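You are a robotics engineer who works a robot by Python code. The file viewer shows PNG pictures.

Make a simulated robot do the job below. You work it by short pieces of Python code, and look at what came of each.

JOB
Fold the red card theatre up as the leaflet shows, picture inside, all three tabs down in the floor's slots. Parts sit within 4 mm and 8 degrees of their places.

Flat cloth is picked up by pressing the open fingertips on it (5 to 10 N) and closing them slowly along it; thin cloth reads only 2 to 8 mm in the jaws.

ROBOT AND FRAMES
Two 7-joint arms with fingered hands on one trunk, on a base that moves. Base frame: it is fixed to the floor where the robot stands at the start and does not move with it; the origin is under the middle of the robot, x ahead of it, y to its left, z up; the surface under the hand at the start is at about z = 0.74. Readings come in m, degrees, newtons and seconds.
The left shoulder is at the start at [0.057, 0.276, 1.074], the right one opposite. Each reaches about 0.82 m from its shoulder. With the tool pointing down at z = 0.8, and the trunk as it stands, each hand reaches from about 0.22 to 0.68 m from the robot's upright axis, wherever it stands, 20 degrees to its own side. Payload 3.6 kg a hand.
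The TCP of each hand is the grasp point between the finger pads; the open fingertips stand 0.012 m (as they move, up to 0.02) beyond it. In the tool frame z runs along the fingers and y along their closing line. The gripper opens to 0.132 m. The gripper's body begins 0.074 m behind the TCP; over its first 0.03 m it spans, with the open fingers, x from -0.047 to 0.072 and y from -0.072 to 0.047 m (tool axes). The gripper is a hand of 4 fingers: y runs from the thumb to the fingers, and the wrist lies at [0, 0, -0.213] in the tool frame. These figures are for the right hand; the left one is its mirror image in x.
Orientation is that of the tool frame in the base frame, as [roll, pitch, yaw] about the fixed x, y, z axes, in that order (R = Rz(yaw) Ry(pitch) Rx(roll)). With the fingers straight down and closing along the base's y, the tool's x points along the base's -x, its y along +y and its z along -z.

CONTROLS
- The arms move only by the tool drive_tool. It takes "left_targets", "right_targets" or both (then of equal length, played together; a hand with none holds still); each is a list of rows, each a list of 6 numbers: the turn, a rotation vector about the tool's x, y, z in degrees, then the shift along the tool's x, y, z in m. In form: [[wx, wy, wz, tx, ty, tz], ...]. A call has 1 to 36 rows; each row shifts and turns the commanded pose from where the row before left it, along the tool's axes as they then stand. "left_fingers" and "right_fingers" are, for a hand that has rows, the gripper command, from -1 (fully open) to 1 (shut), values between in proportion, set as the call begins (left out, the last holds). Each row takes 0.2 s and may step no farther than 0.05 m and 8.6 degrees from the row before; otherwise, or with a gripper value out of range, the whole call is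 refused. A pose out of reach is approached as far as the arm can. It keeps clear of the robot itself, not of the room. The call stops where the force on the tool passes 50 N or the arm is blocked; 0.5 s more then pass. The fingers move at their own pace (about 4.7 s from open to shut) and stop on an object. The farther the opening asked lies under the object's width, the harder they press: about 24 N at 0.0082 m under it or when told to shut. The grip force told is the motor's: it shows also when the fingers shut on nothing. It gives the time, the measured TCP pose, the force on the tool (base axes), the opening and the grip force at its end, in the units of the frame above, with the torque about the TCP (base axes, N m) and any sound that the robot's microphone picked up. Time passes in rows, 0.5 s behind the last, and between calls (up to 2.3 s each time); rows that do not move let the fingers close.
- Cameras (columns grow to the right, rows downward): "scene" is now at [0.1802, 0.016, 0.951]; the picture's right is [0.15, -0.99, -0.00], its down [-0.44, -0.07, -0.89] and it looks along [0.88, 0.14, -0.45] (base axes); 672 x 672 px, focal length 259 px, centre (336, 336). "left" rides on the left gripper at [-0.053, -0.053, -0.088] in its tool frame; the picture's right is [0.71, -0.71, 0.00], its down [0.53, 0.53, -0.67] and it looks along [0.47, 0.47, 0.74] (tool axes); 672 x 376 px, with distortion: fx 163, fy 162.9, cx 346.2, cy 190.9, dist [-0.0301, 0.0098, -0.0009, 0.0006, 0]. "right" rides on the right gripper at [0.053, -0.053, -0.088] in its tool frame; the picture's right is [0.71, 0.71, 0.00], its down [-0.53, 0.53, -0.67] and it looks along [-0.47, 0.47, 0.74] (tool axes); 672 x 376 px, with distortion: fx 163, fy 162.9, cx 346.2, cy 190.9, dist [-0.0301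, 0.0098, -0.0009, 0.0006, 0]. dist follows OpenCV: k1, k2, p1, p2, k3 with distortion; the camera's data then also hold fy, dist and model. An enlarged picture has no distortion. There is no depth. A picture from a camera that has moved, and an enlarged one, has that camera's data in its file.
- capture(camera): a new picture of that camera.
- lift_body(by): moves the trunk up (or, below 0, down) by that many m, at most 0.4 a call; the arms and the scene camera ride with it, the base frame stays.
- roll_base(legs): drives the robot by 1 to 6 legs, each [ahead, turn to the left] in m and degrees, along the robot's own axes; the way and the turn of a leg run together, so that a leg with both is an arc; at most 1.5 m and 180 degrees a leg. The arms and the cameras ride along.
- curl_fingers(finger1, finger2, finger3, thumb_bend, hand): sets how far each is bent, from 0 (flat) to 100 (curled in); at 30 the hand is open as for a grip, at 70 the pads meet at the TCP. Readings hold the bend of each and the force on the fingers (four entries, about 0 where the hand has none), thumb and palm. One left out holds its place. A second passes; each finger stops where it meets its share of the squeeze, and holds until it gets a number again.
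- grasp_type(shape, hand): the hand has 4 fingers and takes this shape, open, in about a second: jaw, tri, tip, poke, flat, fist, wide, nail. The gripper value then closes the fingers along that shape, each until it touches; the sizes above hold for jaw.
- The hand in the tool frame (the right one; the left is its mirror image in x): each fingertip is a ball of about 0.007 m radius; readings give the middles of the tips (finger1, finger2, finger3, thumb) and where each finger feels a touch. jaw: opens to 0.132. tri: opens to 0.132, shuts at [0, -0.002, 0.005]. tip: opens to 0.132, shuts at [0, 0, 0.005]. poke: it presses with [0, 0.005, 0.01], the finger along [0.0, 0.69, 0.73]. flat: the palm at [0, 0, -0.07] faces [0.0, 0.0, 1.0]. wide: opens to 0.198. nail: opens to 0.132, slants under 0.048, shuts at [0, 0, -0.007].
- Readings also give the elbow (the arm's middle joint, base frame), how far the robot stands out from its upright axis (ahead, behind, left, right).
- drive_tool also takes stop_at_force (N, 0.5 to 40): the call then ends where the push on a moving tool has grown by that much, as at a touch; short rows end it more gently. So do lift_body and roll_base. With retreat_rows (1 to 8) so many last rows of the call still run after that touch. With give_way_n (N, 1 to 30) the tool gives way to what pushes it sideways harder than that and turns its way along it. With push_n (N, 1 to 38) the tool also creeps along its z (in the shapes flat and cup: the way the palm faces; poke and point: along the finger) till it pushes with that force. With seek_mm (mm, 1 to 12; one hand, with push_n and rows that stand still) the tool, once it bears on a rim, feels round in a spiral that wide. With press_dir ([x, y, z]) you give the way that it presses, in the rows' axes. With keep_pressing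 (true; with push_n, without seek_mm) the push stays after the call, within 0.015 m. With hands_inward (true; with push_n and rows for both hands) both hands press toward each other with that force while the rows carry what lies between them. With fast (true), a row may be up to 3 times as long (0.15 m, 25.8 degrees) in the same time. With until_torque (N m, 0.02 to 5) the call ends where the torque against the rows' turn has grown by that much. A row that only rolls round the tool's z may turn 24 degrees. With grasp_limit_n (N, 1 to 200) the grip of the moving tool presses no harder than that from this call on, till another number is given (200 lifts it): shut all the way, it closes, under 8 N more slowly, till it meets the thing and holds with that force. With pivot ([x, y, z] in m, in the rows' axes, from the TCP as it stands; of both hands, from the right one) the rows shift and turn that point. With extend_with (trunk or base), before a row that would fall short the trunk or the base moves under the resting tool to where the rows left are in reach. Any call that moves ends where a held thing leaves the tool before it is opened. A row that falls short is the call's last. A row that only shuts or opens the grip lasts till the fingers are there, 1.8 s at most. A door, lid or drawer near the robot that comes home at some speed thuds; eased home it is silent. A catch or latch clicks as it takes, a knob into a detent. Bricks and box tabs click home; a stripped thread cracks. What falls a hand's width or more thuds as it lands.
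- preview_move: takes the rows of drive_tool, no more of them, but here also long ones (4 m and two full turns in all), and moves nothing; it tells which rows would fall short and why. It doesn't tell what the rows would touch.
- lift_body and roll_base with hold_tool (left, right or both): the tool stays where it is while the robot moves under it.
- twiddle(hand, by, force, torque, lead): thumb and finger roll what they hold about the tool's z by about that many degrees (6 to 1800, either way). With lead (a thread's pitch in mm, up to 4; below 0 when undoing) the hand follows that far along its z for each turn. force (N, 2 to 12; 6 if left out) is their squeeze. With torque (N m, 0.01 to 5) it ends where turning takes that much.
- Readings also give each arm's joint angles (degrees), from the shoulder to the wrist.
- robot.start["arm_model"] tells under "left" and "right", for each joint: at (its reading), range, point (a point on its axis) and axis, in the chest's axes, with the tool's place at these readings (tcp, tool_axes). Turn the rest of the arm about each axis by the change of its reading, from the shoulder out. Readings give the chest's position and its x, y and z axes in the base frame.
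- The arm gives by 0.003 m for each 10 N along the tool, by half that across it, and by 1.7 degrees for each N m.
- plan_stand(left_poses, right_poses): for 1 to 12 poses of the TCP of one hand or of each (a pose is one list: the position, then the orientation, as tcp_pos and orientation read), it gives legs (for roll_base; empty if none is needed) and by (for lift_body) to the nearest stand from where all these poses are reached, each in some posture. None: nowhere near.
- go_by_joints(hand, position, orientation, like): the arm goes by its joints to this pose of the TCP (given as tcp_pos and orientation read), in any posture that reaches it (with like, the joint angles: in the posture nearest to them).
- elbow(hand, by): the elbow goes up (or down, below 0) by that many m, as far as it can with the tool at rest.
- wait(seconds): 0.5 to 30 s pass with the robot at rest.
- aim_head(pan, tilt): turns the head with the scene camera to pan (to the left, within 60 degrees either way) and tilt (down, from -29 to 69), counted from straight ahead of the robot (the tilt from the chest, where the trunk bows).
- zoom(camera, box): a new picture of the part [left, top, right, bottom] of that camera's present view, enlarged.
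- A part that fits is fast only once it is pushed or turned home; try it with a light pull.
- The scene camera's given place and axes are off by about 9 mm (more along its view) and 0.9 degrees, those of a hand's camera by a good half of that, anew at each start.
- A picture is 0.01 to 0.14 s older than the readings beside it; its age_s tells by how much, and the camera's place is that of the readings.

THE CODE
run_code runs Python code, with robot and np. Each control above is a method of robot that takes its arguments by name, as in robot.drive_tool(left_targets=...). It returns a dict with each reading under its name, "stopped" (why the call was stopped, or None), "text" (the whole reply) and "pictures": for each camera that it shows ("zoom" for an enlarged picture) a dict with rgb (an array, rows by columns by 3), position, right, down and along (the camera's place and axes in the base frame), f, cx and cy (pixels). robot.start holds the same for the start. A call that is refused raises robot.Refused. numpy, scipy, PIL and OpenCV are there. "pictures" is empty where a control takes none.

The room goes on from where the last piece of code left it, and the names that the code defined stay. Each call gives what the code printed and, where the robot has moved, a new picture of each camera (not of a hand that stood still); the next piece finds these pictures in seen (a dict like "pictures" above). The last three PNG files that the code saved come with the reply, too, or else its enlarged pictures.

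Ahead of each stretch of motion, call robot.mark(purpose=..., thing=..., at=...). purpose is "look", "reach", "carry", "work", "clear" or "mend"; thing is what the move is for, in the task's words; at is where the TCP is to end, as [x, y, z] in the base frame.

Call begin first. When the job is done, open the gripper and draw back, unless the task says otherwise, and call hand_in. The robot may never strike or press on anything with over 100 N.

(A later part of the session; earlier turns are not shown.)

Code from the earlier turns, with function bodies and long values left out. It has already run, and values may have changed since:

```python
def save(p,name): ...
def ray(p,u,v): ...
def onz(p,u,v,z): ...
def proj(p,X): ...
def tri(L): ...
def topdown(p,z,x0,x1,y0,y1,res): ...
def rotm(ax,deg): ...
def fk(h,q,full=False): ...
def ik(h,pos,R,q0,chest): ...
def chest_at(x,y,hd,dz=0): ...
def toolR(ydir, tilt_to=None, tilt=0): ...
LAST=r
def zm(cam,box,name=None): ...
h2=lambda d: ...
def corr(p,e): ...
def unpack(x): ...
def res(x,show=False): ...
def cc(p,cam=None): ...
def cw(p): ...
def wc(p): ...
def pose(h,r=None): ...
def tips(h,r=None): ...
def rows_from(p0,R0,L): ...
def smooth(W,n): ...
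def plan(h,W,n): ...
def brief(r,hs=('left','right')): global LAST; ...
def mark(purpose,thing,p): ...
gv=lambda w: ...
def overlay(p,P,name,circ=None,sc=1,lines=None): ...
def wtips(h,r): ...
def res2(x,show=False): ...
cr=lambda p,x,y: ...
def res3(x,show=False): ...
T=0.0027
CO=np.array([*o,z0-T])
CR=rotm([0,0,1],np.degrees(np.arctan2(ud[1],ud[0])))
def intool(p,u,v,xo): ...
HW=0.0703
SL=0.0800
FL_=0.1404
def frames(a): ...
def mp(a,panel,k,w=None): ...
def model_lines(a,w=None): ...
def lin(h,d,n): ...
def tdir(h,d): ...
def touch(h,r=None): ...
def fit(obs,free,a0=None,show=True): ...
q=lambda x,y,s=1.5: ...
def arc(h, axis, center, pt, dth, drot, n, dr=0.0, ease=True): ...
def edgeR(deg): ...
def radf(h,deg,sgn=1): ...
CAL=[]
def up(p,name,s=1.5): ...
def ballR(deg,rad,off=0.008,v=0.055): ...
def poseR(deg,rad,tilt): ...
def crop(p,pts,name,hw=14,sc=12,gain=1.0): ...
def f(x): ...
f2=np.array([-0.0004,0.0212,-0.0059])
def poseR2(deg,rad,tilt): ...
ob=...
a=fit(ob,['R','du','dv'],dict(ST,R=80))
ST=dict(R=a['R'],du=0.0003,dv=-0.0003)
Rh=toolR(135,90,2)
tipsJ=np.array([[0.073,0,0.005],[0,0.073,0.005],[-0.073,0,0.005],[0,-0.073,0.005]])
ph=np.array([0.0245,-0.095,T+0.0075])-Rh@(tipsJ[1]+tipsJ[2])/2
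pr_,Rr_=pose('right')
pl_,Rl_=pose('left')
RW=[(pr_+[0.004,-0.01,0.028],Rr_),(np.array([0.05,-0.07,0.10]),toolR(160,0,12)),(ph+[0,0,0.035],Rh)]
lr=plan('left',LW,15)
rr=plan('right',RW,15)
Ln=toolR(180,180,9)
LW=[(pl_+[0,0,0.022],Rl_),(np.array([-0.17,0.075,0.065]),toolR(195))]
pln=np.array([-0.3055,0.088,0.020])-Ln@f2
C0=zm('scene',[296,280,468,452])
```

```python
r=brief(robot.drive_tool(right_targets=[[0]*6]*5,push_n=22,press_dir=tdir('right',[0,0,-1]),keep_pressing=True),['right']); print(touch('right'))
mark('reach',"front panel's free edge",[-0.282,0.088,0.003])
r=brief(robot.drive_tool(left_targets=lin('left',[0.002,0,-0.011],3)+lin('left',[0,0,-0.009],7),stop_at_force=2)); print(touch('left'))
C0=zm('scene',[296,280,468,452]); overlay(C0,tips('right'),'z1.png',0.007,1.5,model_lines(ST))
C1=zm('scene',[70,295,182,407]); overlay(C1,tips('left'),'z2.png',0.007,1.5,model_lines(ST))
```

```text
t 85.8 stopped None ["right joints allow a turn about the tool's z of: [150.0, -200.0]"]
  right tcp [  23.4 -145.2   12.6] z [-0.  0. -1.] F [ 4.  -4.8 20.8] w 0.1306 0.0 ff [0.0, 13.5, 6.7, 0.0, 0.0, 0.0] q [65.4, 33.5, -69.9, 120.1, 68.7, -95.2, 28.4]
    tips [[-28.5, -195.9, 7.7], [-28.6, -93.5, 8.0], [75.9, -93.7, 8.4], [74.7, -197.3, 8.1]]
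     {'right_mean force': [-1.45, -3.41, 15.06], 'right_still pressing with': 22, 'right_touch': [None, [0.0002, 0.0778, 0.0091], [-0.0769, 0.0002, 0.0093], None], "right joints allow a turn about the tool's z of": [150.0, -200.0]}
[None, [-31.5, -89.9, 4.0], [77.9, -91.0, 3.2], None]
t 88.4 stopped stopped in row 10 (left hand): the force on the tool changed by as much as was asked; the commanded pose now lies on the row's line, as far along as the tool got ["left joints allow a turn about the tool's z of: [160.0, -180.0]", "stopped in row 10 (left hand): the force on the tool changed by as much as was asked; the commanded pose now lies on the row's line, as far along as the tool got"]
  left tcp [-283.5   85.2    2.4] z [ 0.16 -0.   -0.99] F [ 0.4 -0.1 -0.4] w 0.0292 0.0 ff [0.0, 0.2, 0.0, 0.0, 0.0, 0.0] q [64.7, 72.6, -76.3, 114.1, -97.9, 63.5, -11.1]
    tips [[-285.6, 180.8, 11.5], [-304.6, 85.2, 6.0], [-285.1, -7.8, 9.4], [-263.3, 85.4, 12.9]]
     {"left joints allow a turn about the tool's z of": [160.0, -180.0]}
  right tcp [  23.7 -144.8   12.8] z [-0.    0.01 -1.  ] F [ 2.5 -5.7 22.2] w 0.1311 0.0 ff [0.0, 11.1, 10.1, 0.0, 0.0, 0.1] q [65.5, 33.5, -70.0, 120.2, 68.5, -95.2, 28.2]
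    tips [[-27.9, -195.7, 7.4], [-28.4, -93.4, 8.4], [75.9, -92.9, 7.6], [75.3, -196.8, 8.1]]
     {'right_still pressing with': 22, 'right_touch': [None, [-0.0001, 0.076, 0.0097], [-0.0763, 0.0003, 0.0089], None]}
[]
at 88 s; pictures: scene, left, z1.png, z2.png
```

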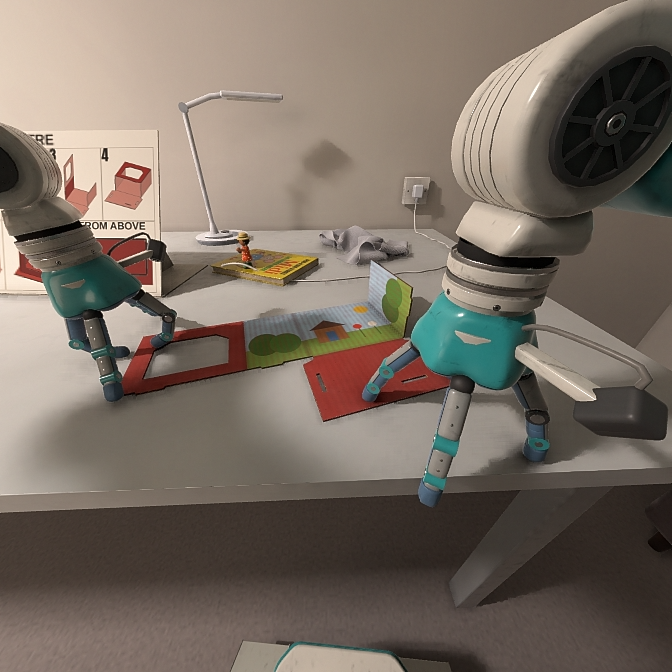

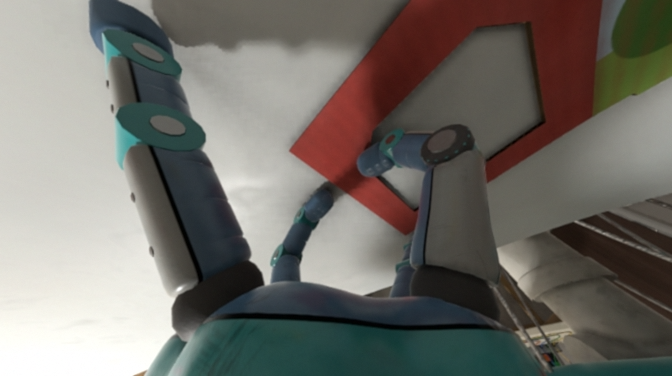

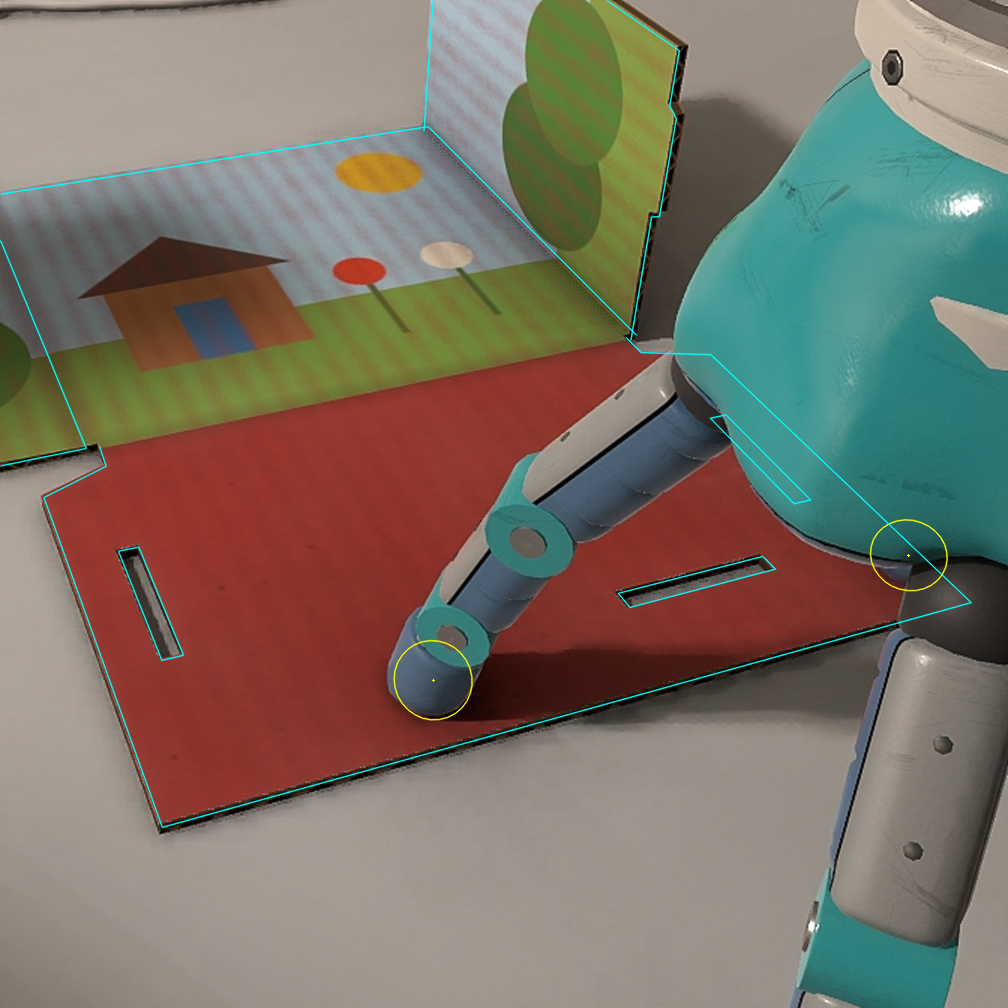

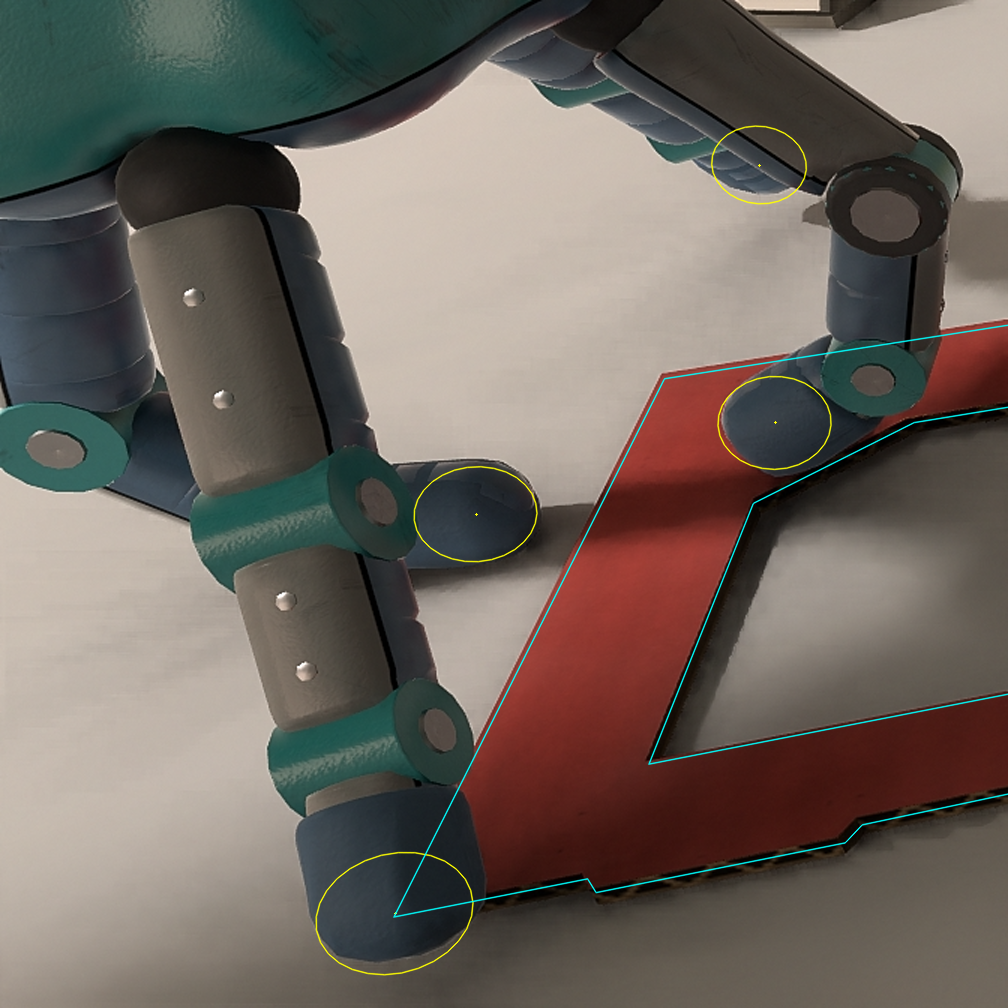

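```python
mark('work','left side wall and front of the card theatre',[-0.273,0.082,0.002])
r=brief(robot.drive_tool(left_targets=lin('left',[0.006,-0.003,0],3)+lin('left',[0.007,0,0],7),stop_at_force=4)); print(touch('left'))
C1=zm('scene',[70,295,182,407]); overlay(C1,tips('left'),'z2.png',0.007,1.5,model_lines(ST))
C2=zm('left',[260,120,420,260],'z3.png')
```

```text
t 90.9 stopped stopped in row 10 (left hand): the force on the tool changed by as much as was asked; the commanded pose now lies on the row's line, as far along as the tool got ["left joints allow a turn about the tool's z of: [160.0, -180.0]", "stopped in row 10 (left hand): the force on the tool changed by as much as was asked; the commanded pose now lies on the row's line, as far along as the tool got"]
  left tcp [-273.2   82.8    1.3] z [ 0.16 -0.   -0.99] F [-3.  -0.1  1.3] w 0.0295 0.0 ff [0.0, 3.4, 0.0, 0.1, 0.0, 0.1] q [65.3, 70.9, -76.2, 113.9, -98.5, 64.3, -9.5]
    tips [[-275.3, 178.4, 10.4], [-295.9, 83.0, 5.4], [-274.8, -10.2, 8.3], [-253.0, 83.0, 11.8]]
     {'left_touch': [None, [0.0002, 0.0192, -0.0019], None, None], "left joints allow a turn about the tool's z of": [160.0, -180.0]}
  right tcp [  23.3 -143.5   11.1] z [-0.    0.01 -1.  ] F [ 2.4 -4.4 21. ] w 0.1305 0.0 ff [0.1, 12.3, 8.5, 0.0, 0.0, 0.1] q [65.6, 33.5, -70.0, 120.1, 68.4, -95.2, 28.2]
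    tips [[-28.3, -194.4, 5.7], [-28.9, -92.1, 6.7], [75.0, -91.1, 6.7], [74.9, -195.3, 6.4]]
     {'right_still pressing with': 22, 'right_touch': [None, [-0.0003, 0.0775, 0.0093], [-0.0759, 0.0005, 0.0107], None]}
[None, [-292.5, 82.6, 0.2], None, None]
at 91 s; pictures: scene, left, z2.png, z3.png
```

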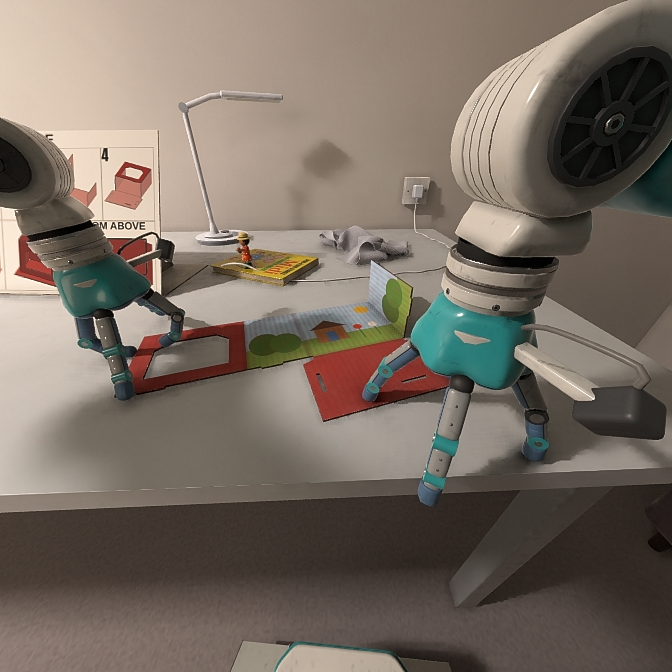

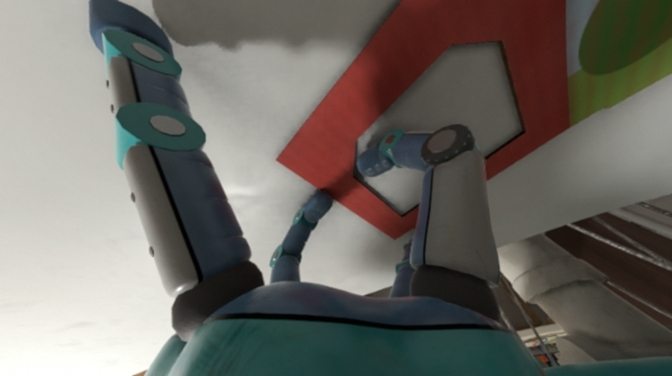

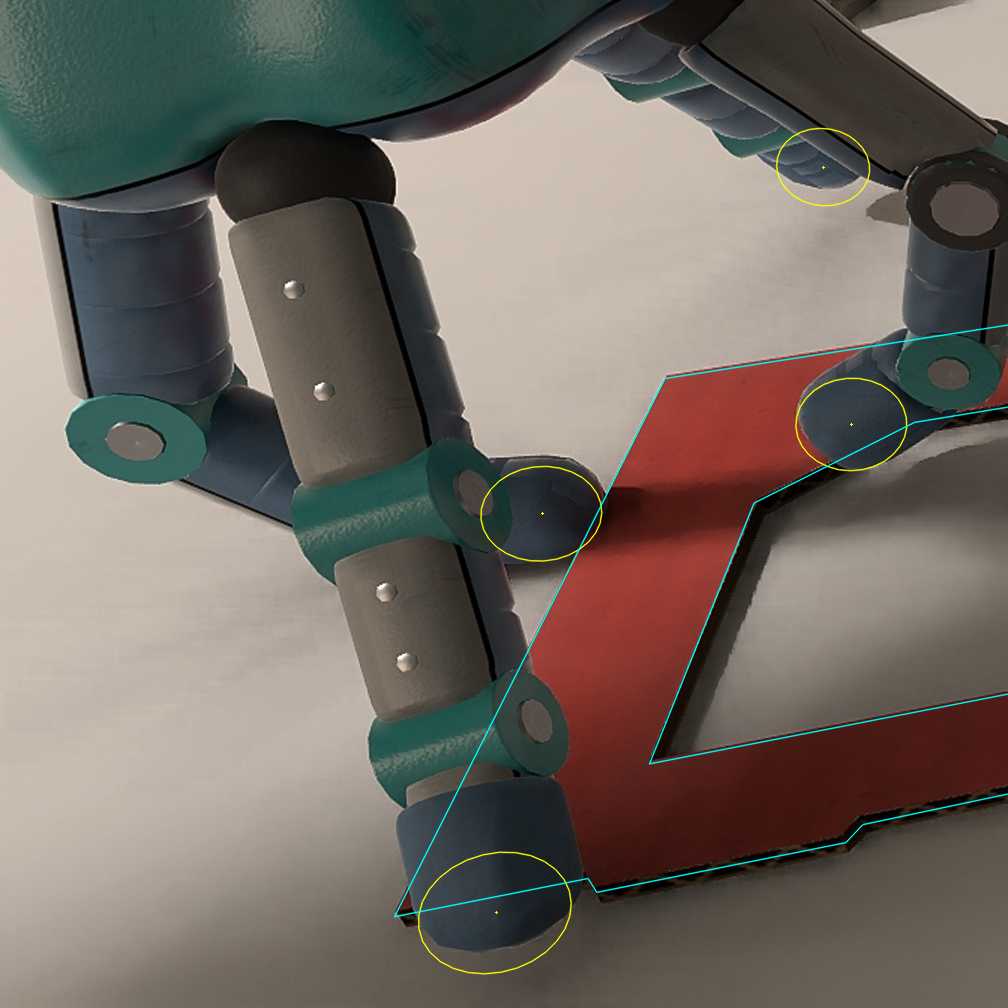

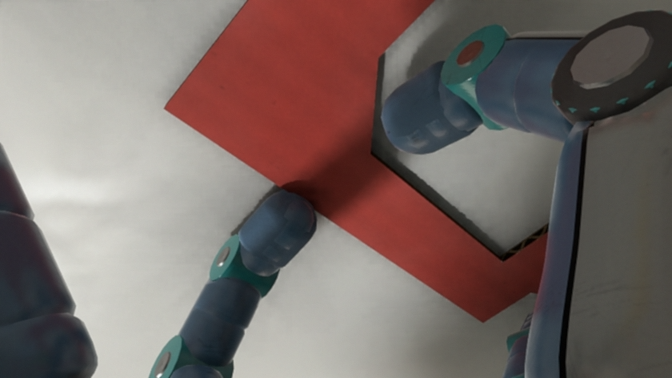

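```python
FH=np.array([-HW-SL,0,T/2])
L=arc('left',[0,1,0],FH,[-0.2907,0.083,0.002],15,-4,12)
mark('work','left side wall and front of the card theatre',L[-1][0])
d=np.radians(8)
r=brief(robot.drive_tool(left_targets=rows_from(*pose('left'),L),push_n=4,press_dir=tdir('left',[np.cos(d),0,-np.sin(d)]))); print(touch('left'))
C1=zm('scene',[70,200,330,460]); overlay(C1,tips('left'),'z2.png',0.007,1.5,model_lines(dict(ST,F=15)))
C2=zm('left',[260,120,420,260],'z3.png')
```

```text
t 93.6 stopped None ["left joints allow a turn about the tool's z of: [160.0, -180.0]"]
  left tcp [-269.2   84.6   38.5] z [ 0.22 -0.   -0.98] F [-6.   2.6  0.5] w 0.0291 0.1 ff [0.0, 6.1, 0.1, 0.0, 0.0, 0.0] q [66.5, 74.6, -72.8, 116.5, -93.9, 63.8, -11.0]
    tips [[-272.2, 180.2, 47.5], [-290.5, 84.2, 40.5], [-270.9, -8.4, 45.4], [-249.7, 84.9, 50.3]]
     {'left_touch': [None, [0.0029, 0.0169, 0.0003], None, None], "left joints allow a turn about the tool's z of": [160.0, -180.0]}
  right tcp [  23.1 -143.1   11.2] z [ 0.    0.01 -1.  ] F [ 2.9 -2.8 22.4] w 0.131 0.1 ff [0.1, 11.9, 10.7, 0.0, 0.0, 0.0] q [65.6, 33.4, -70.0, 120.1, 68.3, -95.4, 28.7]
    tips [[-28.7, -193.7, 5.5], [-28.8, -91.4, 6.4], [75.1, -91.0, 7.1], [74.5, -195.2, 6.9]]
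     {'right_still pressing with': 22, 'right_touch': [None, [0.0011, 0.0772, 0.0097], [-0.0757, 0.0, 0.0096], None]}
[None, [-285.6, 81.6, 34.5], None, None]
at 94 s; pictures: scene, left, z2.png, z3.png
```

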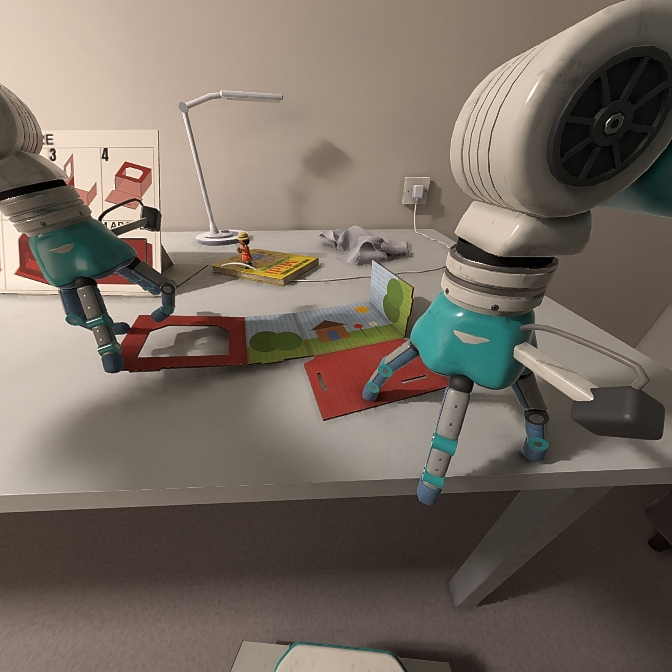

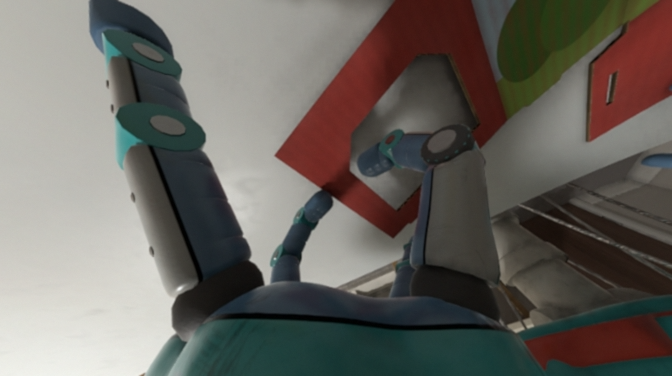

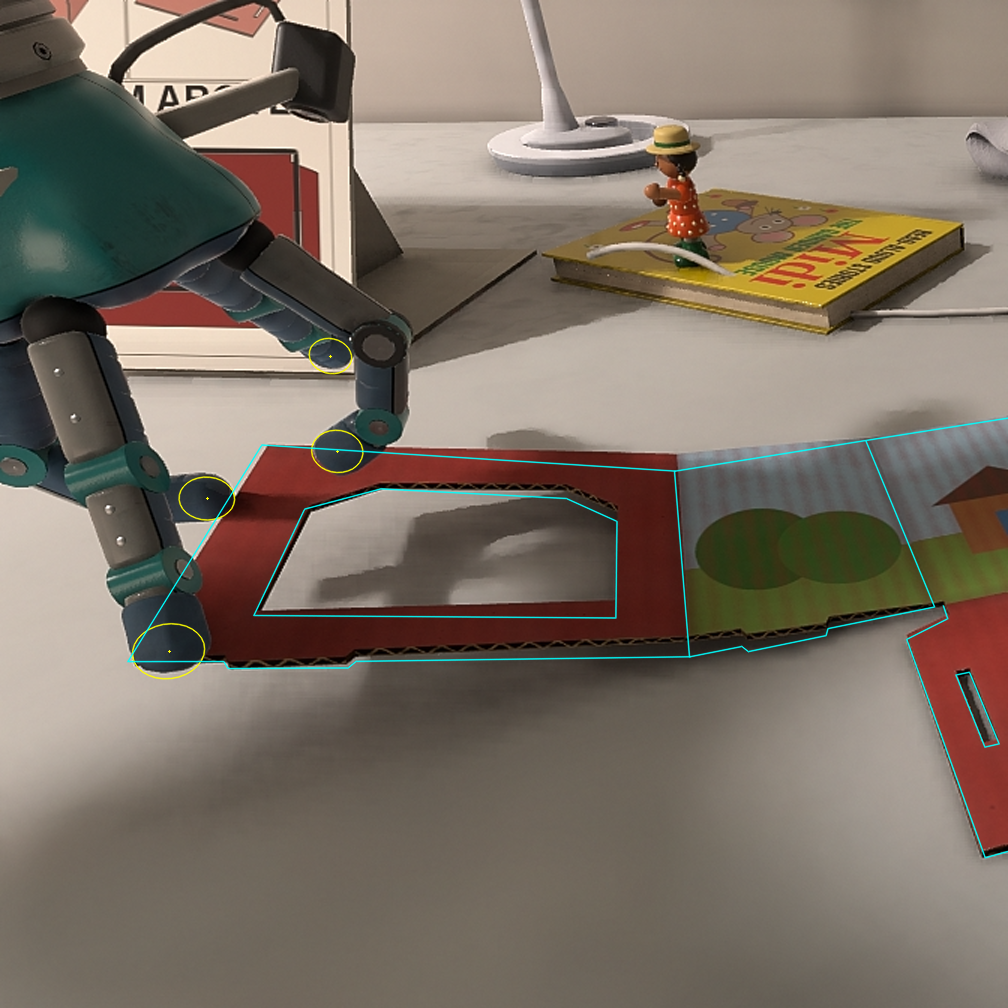

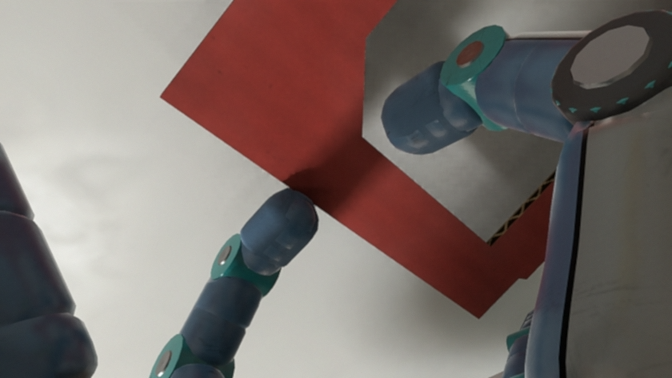

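```python
a=fit([(C1,'L','FcB',T,q(689,636)),(C1,'L','FcT',T,q(674,456)),(C1,'F','Ftop',T,q(262,446)),(C1,'F','w1',T,q(255,611)),(C1,'G','flBL',T,q(908,636)),(C1,'G','flFL',T,q(984,850)),(C1,'G','hL',T,q(944,601))],['L','F','du','dv','yaw'],dict(ST,L=7,F=4))
def chain(Ld,Fd,d,off=0.0,v=0.083):
    a1=np.radians(Ld); a2=np.radians(Ld+Fd)
    P=np.array([-HW-SL*np.cos(a1),v,T/2+SL*np.sin(a1)])
    if d<0: a2=a1
    return P+d*np.array([-np.cos(a2),0,np.sin(a2)])+off*np.array([-np.sin(a2),0,-np.cos(a2)])+[0.0005,0,0]
p0,R0=pose('left'); e0=chain(a['L'],a['F'],FL_); loc=R0.T@(e0-p0); print(e0,loc)
L=[]
for t in np.linspace(0,1,21)[1:]:
    s_=0.6*t+0.4*(3*t*t-2*t**3)
    R=rotm([0,1,0],-42*s_**1.3)@R0; X=chain(a['L']+(6-a['L'])*s_,a['F']+(60-a['F'])*s_,FL_,0,0.083+0.001*s_); L.append((X-R@loc,R))
rows=rows_from(p0,R0,L); print(robot.preview_move(left_targets=rows)['text'])
mark('work','left side wall and front of the card theatre',L[-1][0])
r=brief(robot.drive_tool(left_targets=rows)); print(touch('left'))
C1=zm('scene',[40,130,340,430]); overlay(C1,tips('left'),'z2.png',0.007,1.5,model_lines(dict(ST,F=60,L=6)))
C2=zm('left',[260,120,420,260],'z3.png')
```

```text
{'L': 4.29, 'F': 7.5, 'du': 1.23, 'dv': 1.29, 'yaw': -0.12} res [-0.2, 0.6, 0.2, -0.7, 0.7, -0.4, -0.6, 0.4, -0.5, -1.0, 0.7, 0.4, -0.2, -0.1]
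[-0.287  0.083  0.036] [ 0.0015  0.018  -0.0015]
every row is in reach
left fingertips at the last pose, as now bent (base frame): [[0.639, 0.375, 0.897], [0.557, 0.324, 0.879], [0.49, 0.258, 0.897], [0.571, 0.306, 0.914]]
t 98.5 stopped None ["left joints allow a turn about the tool's z of: [140.0, -310.0]"]
  left tcp [-193.4   85.7  151.9] z [ 0.82 -0.   -0.57] F [0.4 0.3 0.2] w 0.0274 0.1 ff [0.0, 0.0, 0.1, 0.0, 0.0, 0.1] q [52.6, 82.1, -54.4, 119.4, -65.8, 31.9, -34.8]
    tips [[-201.7, 181.3, 155.8], [-210.3, 85.5, 139.8], [-199.2, -7.3, 156.5], [-187.0, 86.1, 173.8]]
     {"left joints allow a turn about the tool's z of": [140.0, -310.0]}
  right tcp [  23.  -144.    12.4] z [ 0.    0.01 -1.  ] F [ 0.7 -1.9 21.3] w 0.1311 0.0 ff [0.1, 10.8, 11.4, 0.0, 0.0, 0.0] q [65.6, 33.4, -69.9, 120.2, 68.2, -95.2, 28.7]
    tips [[-29.0, -194.5, 6.8], [-28.7, -92.2, 8.0], [75.2, -92.1, 8.2], [74.2, -196.3, 7.7]]
     {'right_still pressing with': 22, 'right_touch': [None, [0.0007, 0.0764, 0.01], [-0.0764, -0.001, 0.0108], None]}
[]
at 99 s; pictures: scene, left, z2.png, z3.png
```

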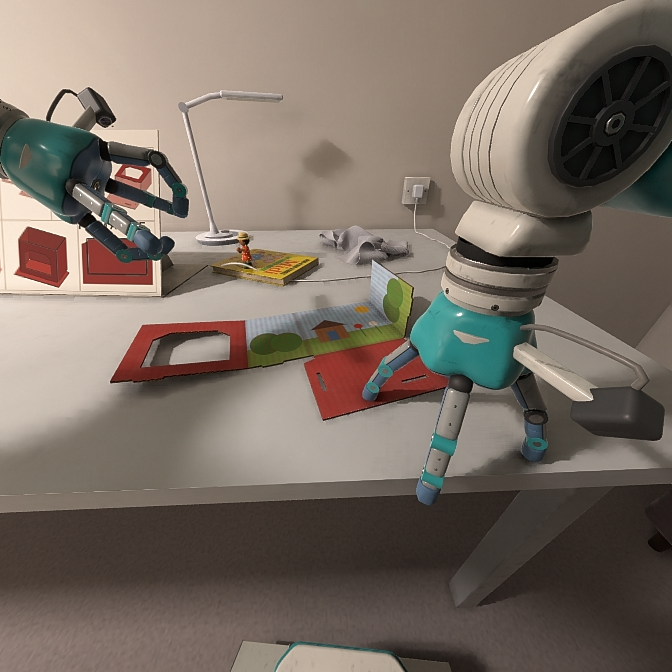

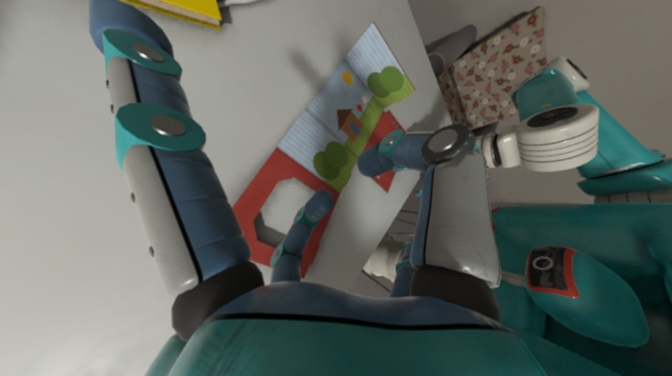

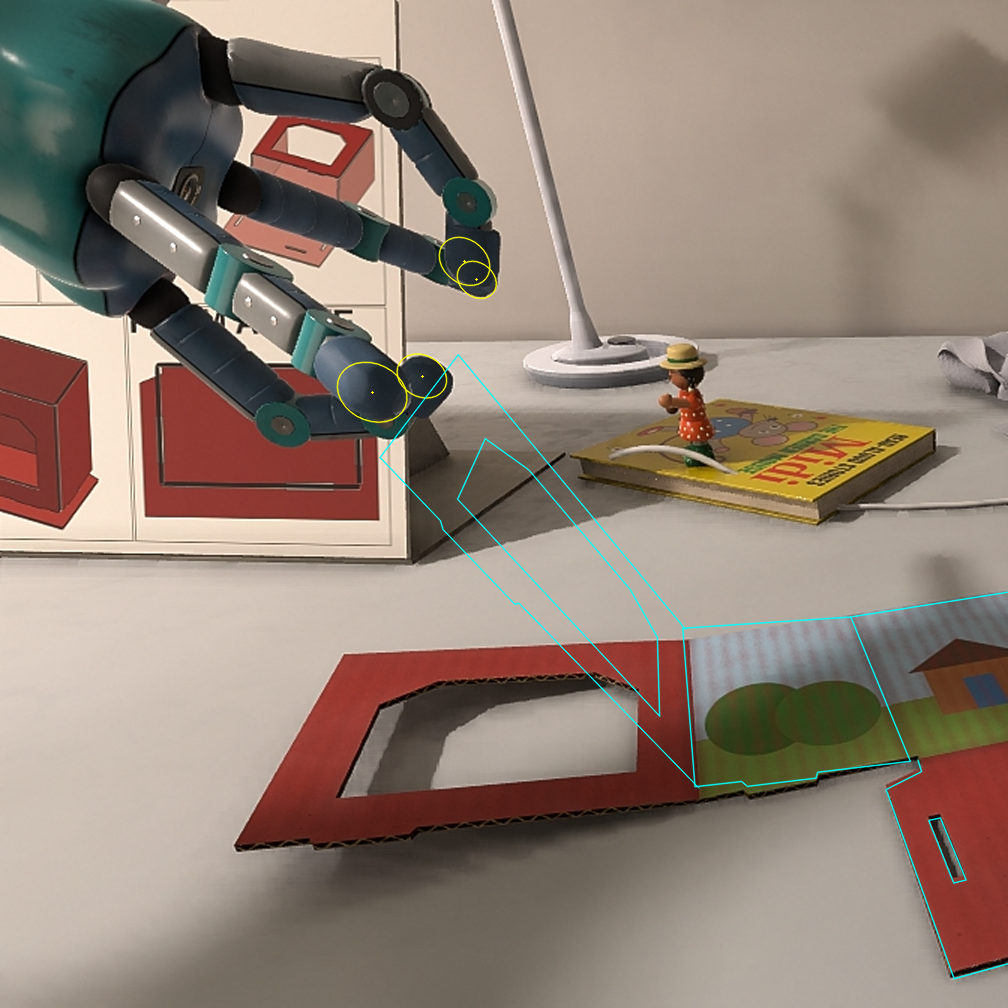

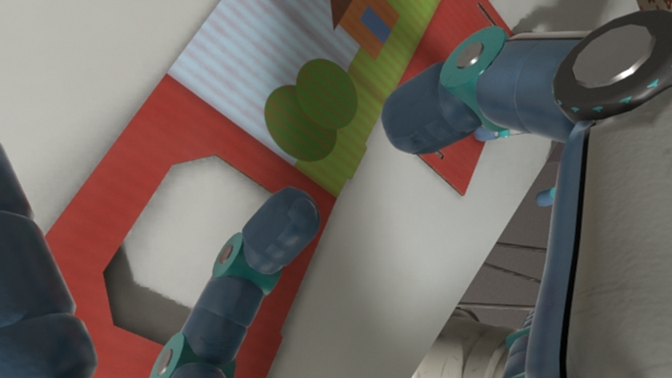

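```python
C0=zm('scene',[100,270,340,430]); up(C0,'z1.png',2)
C3=zm('scene',[296,250,468,430]); up(C3,'z2.png',2)
```

```text
at 99 s; pictures: z1.png, z2.png
```

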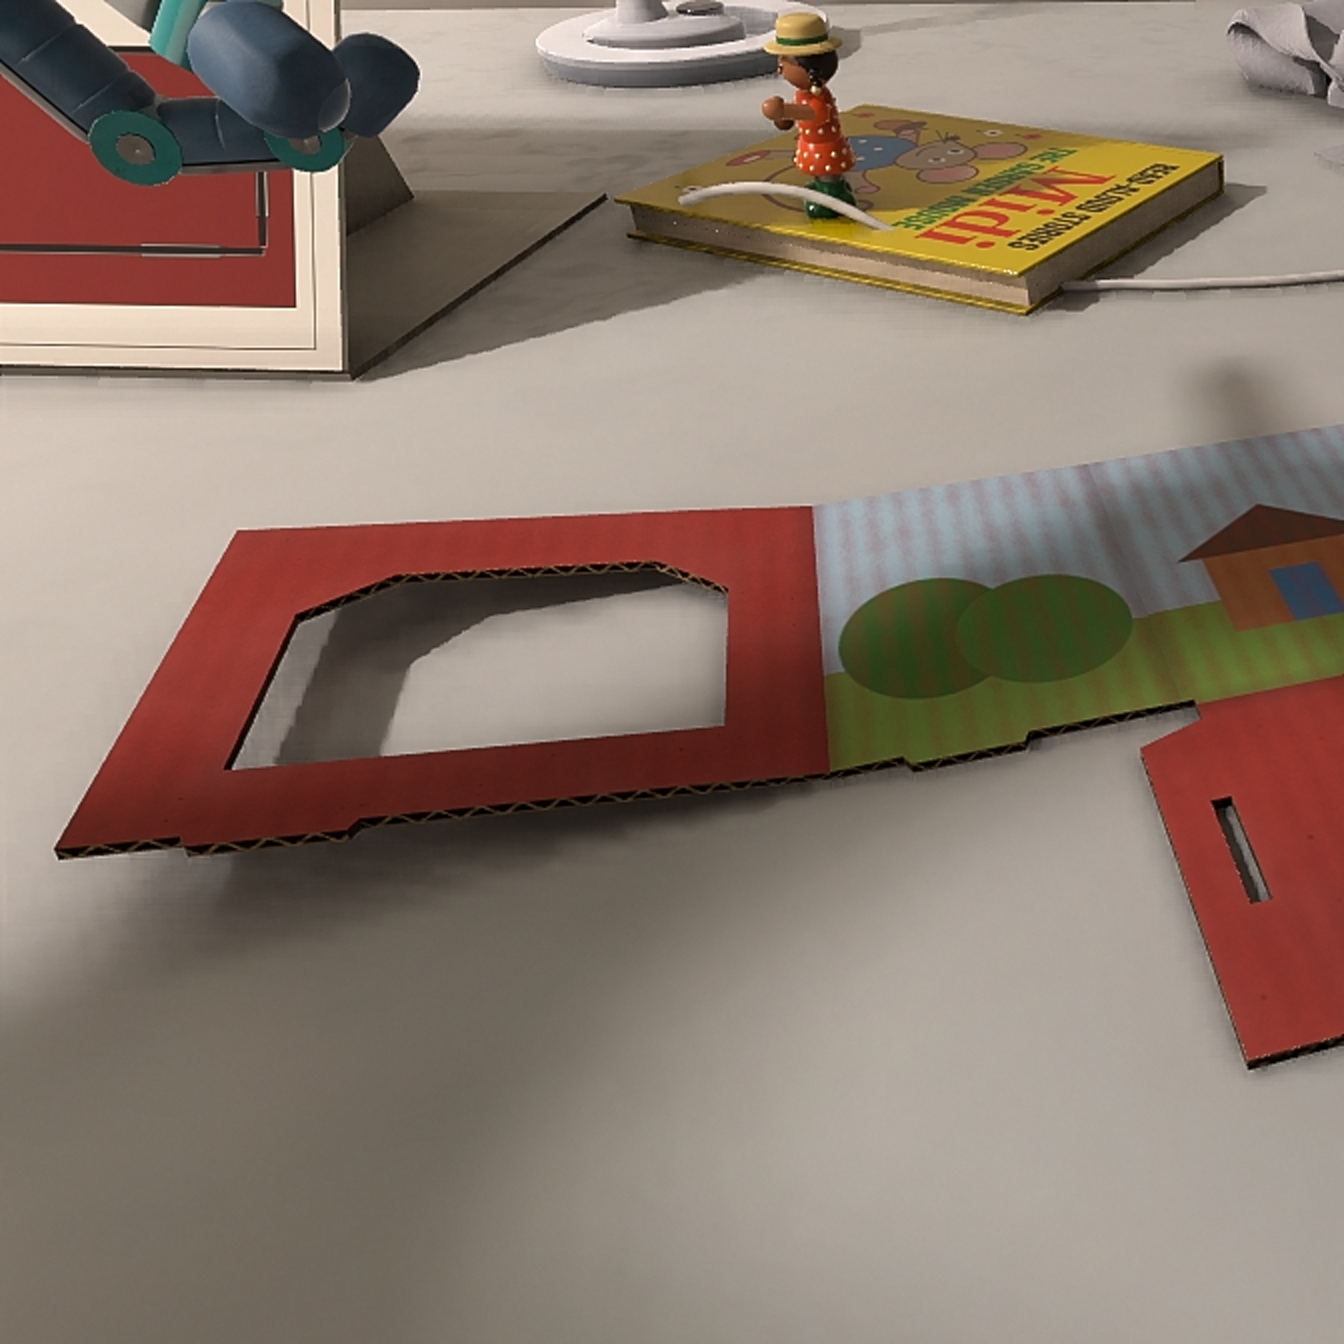

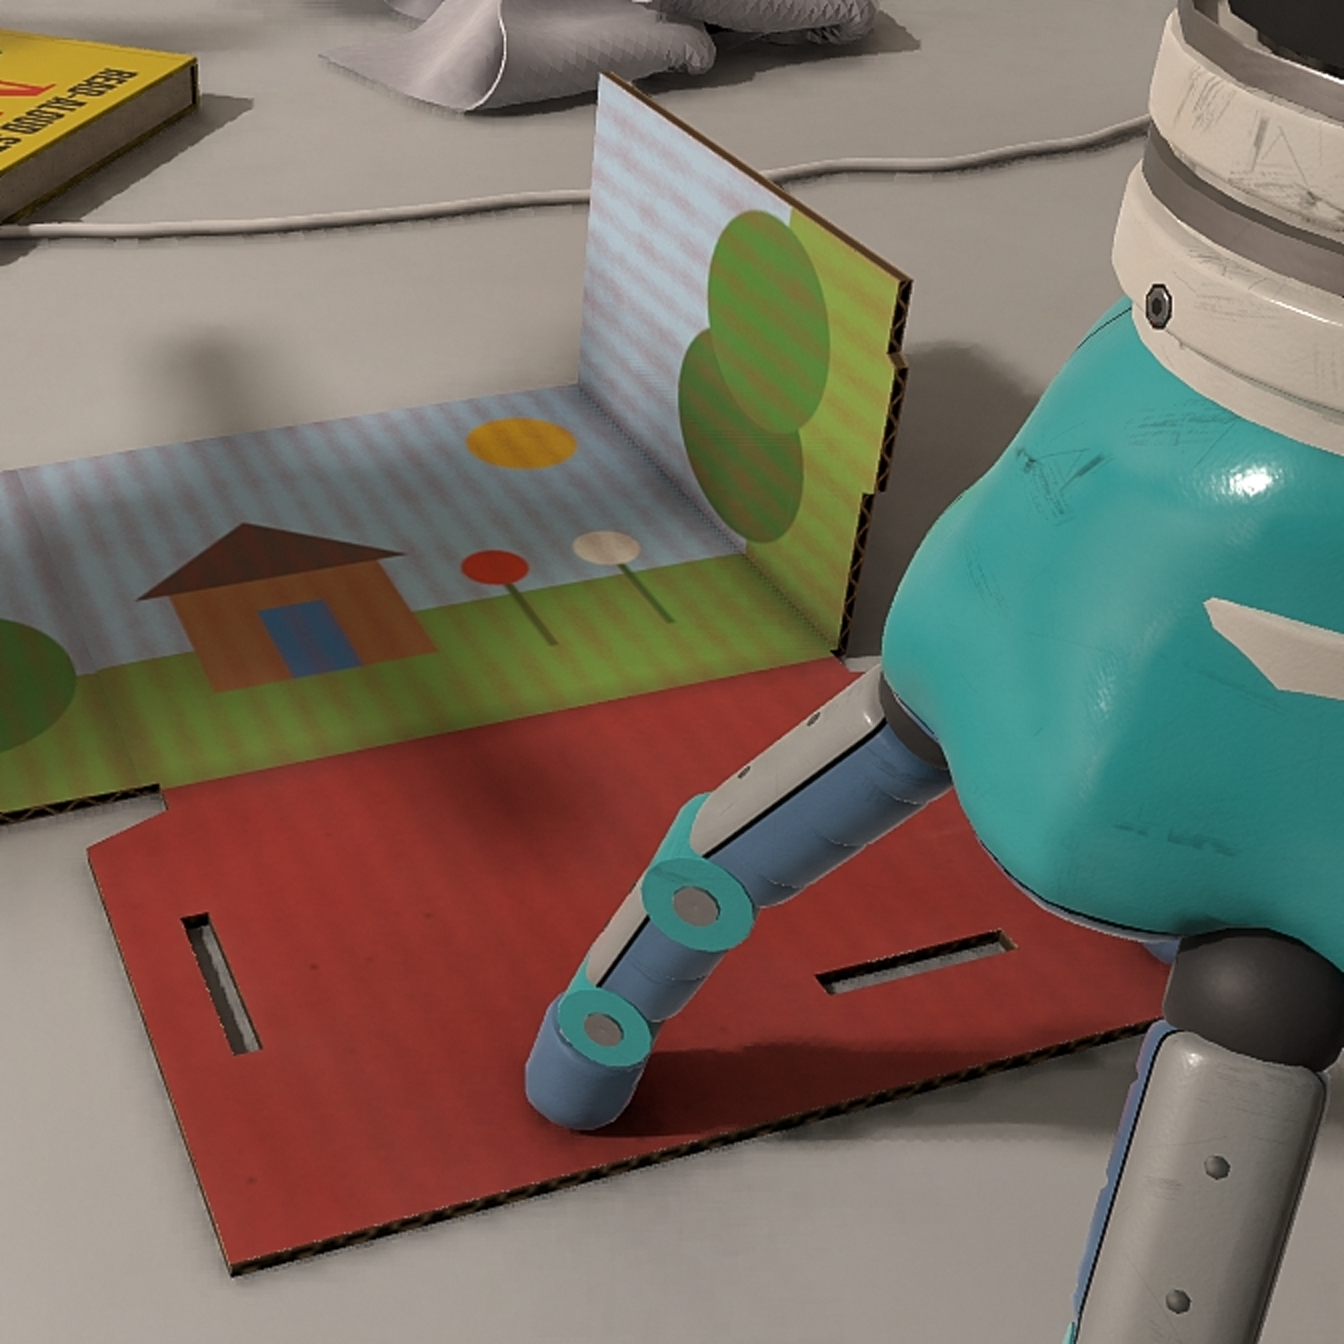

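```python
q2=lambda x,y:q(x,y,2)
ob=[(C0,'F','Fbot',T,q2(54,850)),(C0,'F','Ftop',T,q2(237,531)),(C0,'L','FcT',T,q2(812,506)),(C0,'L','FcB',T,q2(830,771)),(C0,'G','flBL',T,q2(1141,748)),(C0,'G','flFL',T,q2(1248,1061)),(C0,'B','roof',T,q2(1257,504)),
(C3,'R','Rtop',T,q2(599,72)),(C3,'R','Rbot',T,q2(898,282)),(C3,'R','Rbot',0,q2(912.5,279.5)),(C3,'G','hR',T,q2(831,652)),(C3,'G','sF1',T,q2(814,976)),(C3,'G','sF3',T,q2(1020,947)),(C3,'G','flFL',T,q2(230,1265)),(C3,'B','sun',T,q2(521,443)),(C3,'B','fl1',T,q2(495,567))]
a=fit(ob,['L','F','R','B','du','dv','yaw'],dict(ST,L=1,F=7))
print(mp(a,'F','Fbot',0),mp(a,'F','Ftop',0))
ST=dict(a)
```

```text
{'L': -0.02, 'F': 7.25, 'R': 90.17, 'B': -0.03, 'du': 1.24, 'dv': 0.96, 'yaw': -0.61} res [0.2, -0.0, 0.1, -0.1, 0.1, -0.1, -0.2, 0.0, -0.0, -0.0, 0.3, -0.1, 0.3, -0.2, 0.5, 1.9, 0.4, 1.8, -0.0, 2.1, -0.4, -0.8, 0.6, -0.6, -1.9, -0.7, 0.7, 0.2, -0.5, -0.1, -0.3, 0.2]
[-0.2885  0.0043  0.0177] [-0.2872  0.1276  0.0176]
at 99 s; pictures: none, as the robot has not moved
```

```python
def rebase(a):
    global CO,CR,ST
    CO=cw([a.get('du',0),a.get('dv',0),0]); CR=CR@rotm([0,0,1],a.get('yaw',0)); ST={k:v for k,v in a.items() if k in 'RLFB'}
rebase(a)
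def chain(Ld,Fd,d,off=0.0,v=0.078):
    a1=np.radians(Ld); a2=np.radians(Ld+Fd)
    P=np.array([-HW-SL*np.cos(a1),v,T/2+SL*np.sin(a1)])
    if d<0: a2=a1
    return P+d*np.array([-np.cos(a2),0,np.sin(a2)])+off*np.array([-np.sin(a2),0,-np.cos(a2)])
f2=np.array([0.0,0.0217,-0.0068])
def poseL(ball,tilt): R=toolR(180,180,tilt); return np.array(ball)-R@f2,R
W=[poseL([-0.295,0.078,0.06],20),poseL([-0.306,0.076,0.025],10),poseL([-0.303,0.076,0.0095],9)]
mark('mend',"underside of the front panel",W[-1][0])
r=brief(robot.drive_tool(left_targets=plan('left',W,13)),['left'])
C1=zm('scene',[70,295,182,407]); overlay(C1,tips('left'),'z2.png',0.007,1.5,model_lines(ST))
```

```text
t 101.6 stopped None ["left joints allow a turn about the tool's z of: [160.0, -180.0]"]
  left tcp [-279.    77.9    5.9] z [ 0.15  0.   -0.99] F [-0.1  0.1 -0.6] w 0.0274 0.0 ff [0.1, 0.0, 0.1, 0.0, 0.0, 0.0] q [64.6, 72.1, -75.1, 115.5, -98.9, 64.8, -10.2]
    tips [[-280.4, 173.4, 15.7], [-299.5, 77.9, 9.7], [-281.2, -15.2, 12.3], [-258.8, 77.8, 16.4]]
     {"left joints allow a turn about the tool's z of": [160.0, -180.0]}
at 102 s; pictures: scene, left, z2.png
```

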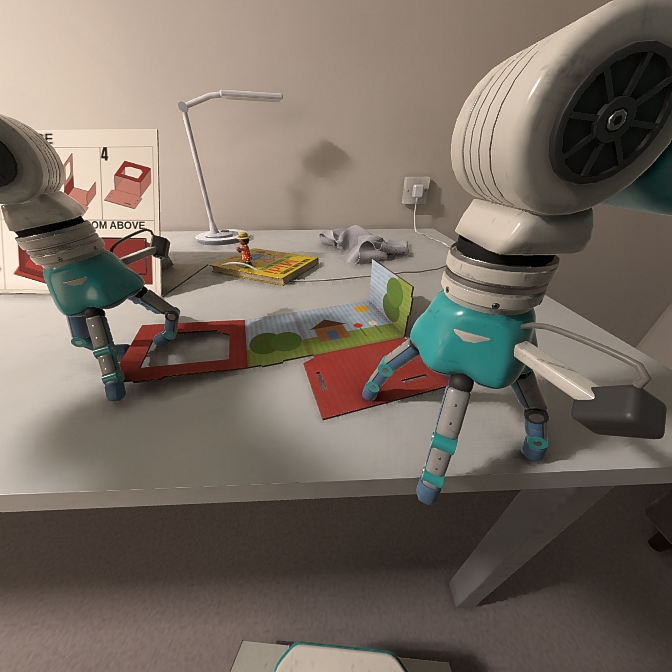

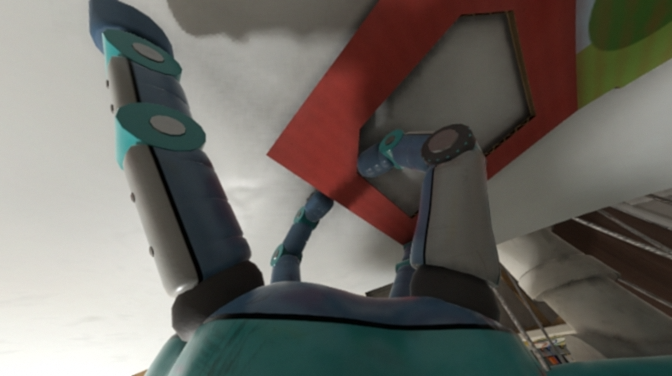

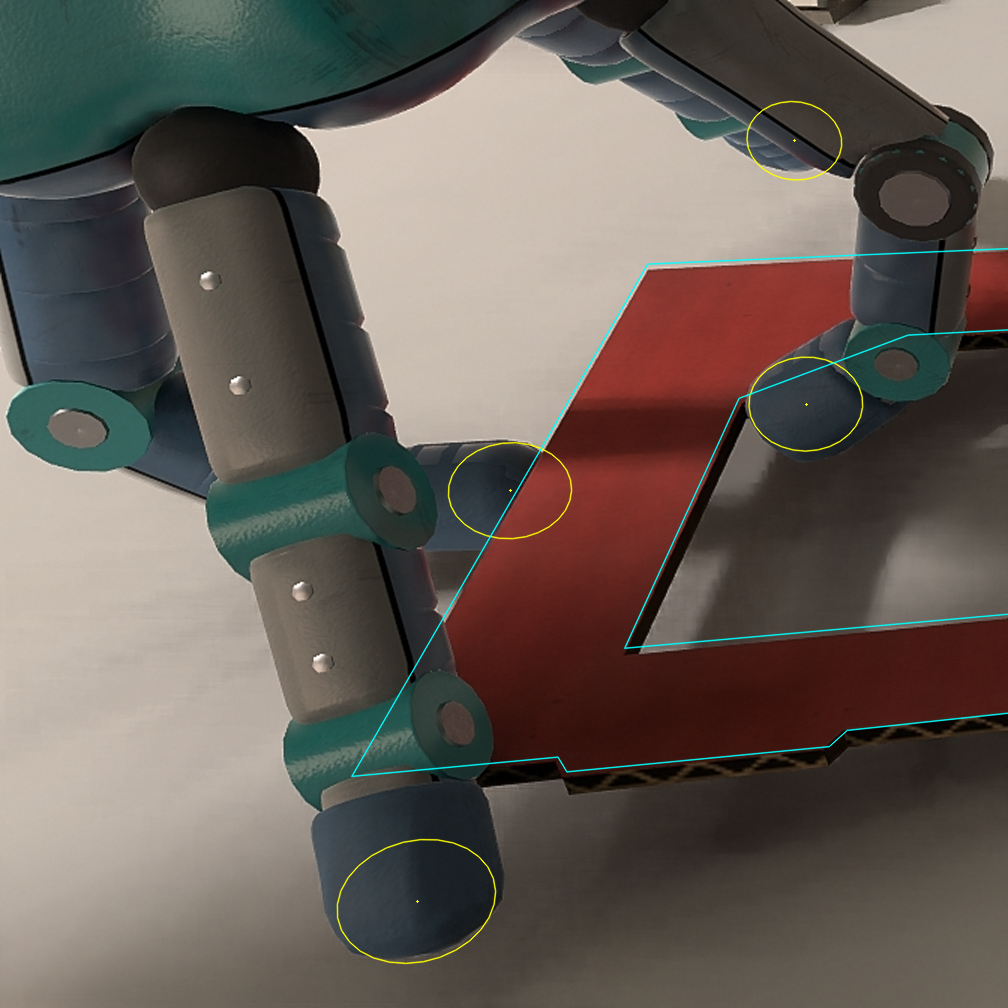

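```python
b0=tips('left')[1]
L=[poseL(b0+(np.array([-0.2785,0.0765,0.0085])-b0)*s_,9) for s_ in (0.15,0.4,0.7,0.92)]
for t in np.linspace(0,1,15)[1:]:
    s_=t**1.45
    Ld=50*s_; Fd=7+min(1,Ld/10)*7
    L.append(poseL(chain(Ld,Fd,0.129,0.008,0.0765),9+19*s_))
rows=rows_from(*pose('left'),L); print(np.round(rows,4)); print(robot.preview_move(left_targets=rows)['text'])
mark('work','left side wall of the card theatre',L[-1][0])
r=brief(robot.drive_tool(left_targets=rows)); print(touch('left'))
C1=zm('scene',[90,110,400,420]); overlay(C1,tips('left'),'z2.png',0.007,1.5,model_lines(dict(ST,L=50,F=14)))
```

```text
[[ 0.0993  0.2539 -0.3164  0.0001 -0.0052  0.0005]
 [ 0.      0.      0.      0.0004 -0.0051  0.0011]
 [ 0.      0.      0.      0.0004 -0.0062  0.0013]
 [ 0.      0.      0.      0.0003 -0.0045  0.001 ]
 [ 0.4139  0.      0.      0.0001 -0.0022 -0.0061]
 [ 0.7169  0.      0.     -0.     -0.0026 -0.0098]
 [ 0.9049 -0.      0.     -0.     -0.0041 -0.0121]
 [ 1.0537  0.      0.     -0.     -0.006  -0.0136]
 [ 1.1802  0.      0.     -0.     -0.007  -0.013 ]
 [ 1.292   0.      0.     -0.     -0.0068 -0.0109]
 [ 1.393   0.      0.     -0.     -0.0083 -0.0111]
 [ 1.4857  0.      0.     -0.     -0.0098 -0.011 ]
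 [ 1.5719  0.      0.     -0.     -0.0114 -0.0106]
 [ 1.6526  0.      0.     -0.     -0.013  -0.0099]
 [ 1.7287 -0.      0.     -0.     -0.0145 -0.0089]
 [ 1.801   0.      0.     -0.     -0.016  -0.0076]
 [ 1.8699  0.      0.     -0.     -0.0173 -0.0059]
 [ 1.9358  0.      0.     -0.     -0.0185 -0.004 ]]
every row is in reach
left fingertips at the last pose, as now bent (base frame): [[0.655, 0.343, 0.928], [0.568, 0.298, 0.917], [0.504, 0.228, 0.926], [0.59, 0.27, 0.936]]
t 105.6 stopped None ["left joints allow a turn about the tool's z of: [160.0, -180.0]"]
  left tcp [-162.9   77.2  180.5] z [ 0.47 -0.   -0.88] F [-1.  -0.3 -0.9] w 0.0285 0.0 ff [0.1, 0.5, 0.0, 0.0, 0.1, 0.1] q [77.8, 69.6, -61.5, 114.8, -81.3, 65.0, -6.3]
    tips [[-167.4, 172.8, 188.5], [-184.6, 77.1, 177.5], [-167.7, -18.4, 189.9], [-147.2, 77.3, 197.0]]
     {'left_touch': [None, [0.0008, 0.0147, -0.0063], None, None], "left joints allow a turn about the tool's z of": [160.0, -180.0]}
  right tcp [  23.4 -144.6   12.2] z [ 0.    0.01 -1.  ] F [ 1.3 -0.9 21.9] w 0.131 0.0 ff [0.1, 11.8, 10.2, 0.0, 0.0, 0.0] q [65.7, 33.4, -69.9, 120.2, 68.3, -95.3, 28.7]
    tips [[-27.9, -195.9, 6.6], [-29.1, -93.5, 7.6], [74.8, -92.0, 8.0], [75.3, -196.2, 7.7]]
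     {'right_still pressing with': 22, 'right_touch': [None, [0.0014, 0.0751, 0.0095], [-0.0768, -0.0015, 0.0096], None]}
[None, [-178.8, 76.4, 179.2], None, None]
at 106 s; pictures: scene, left, z2.png
```

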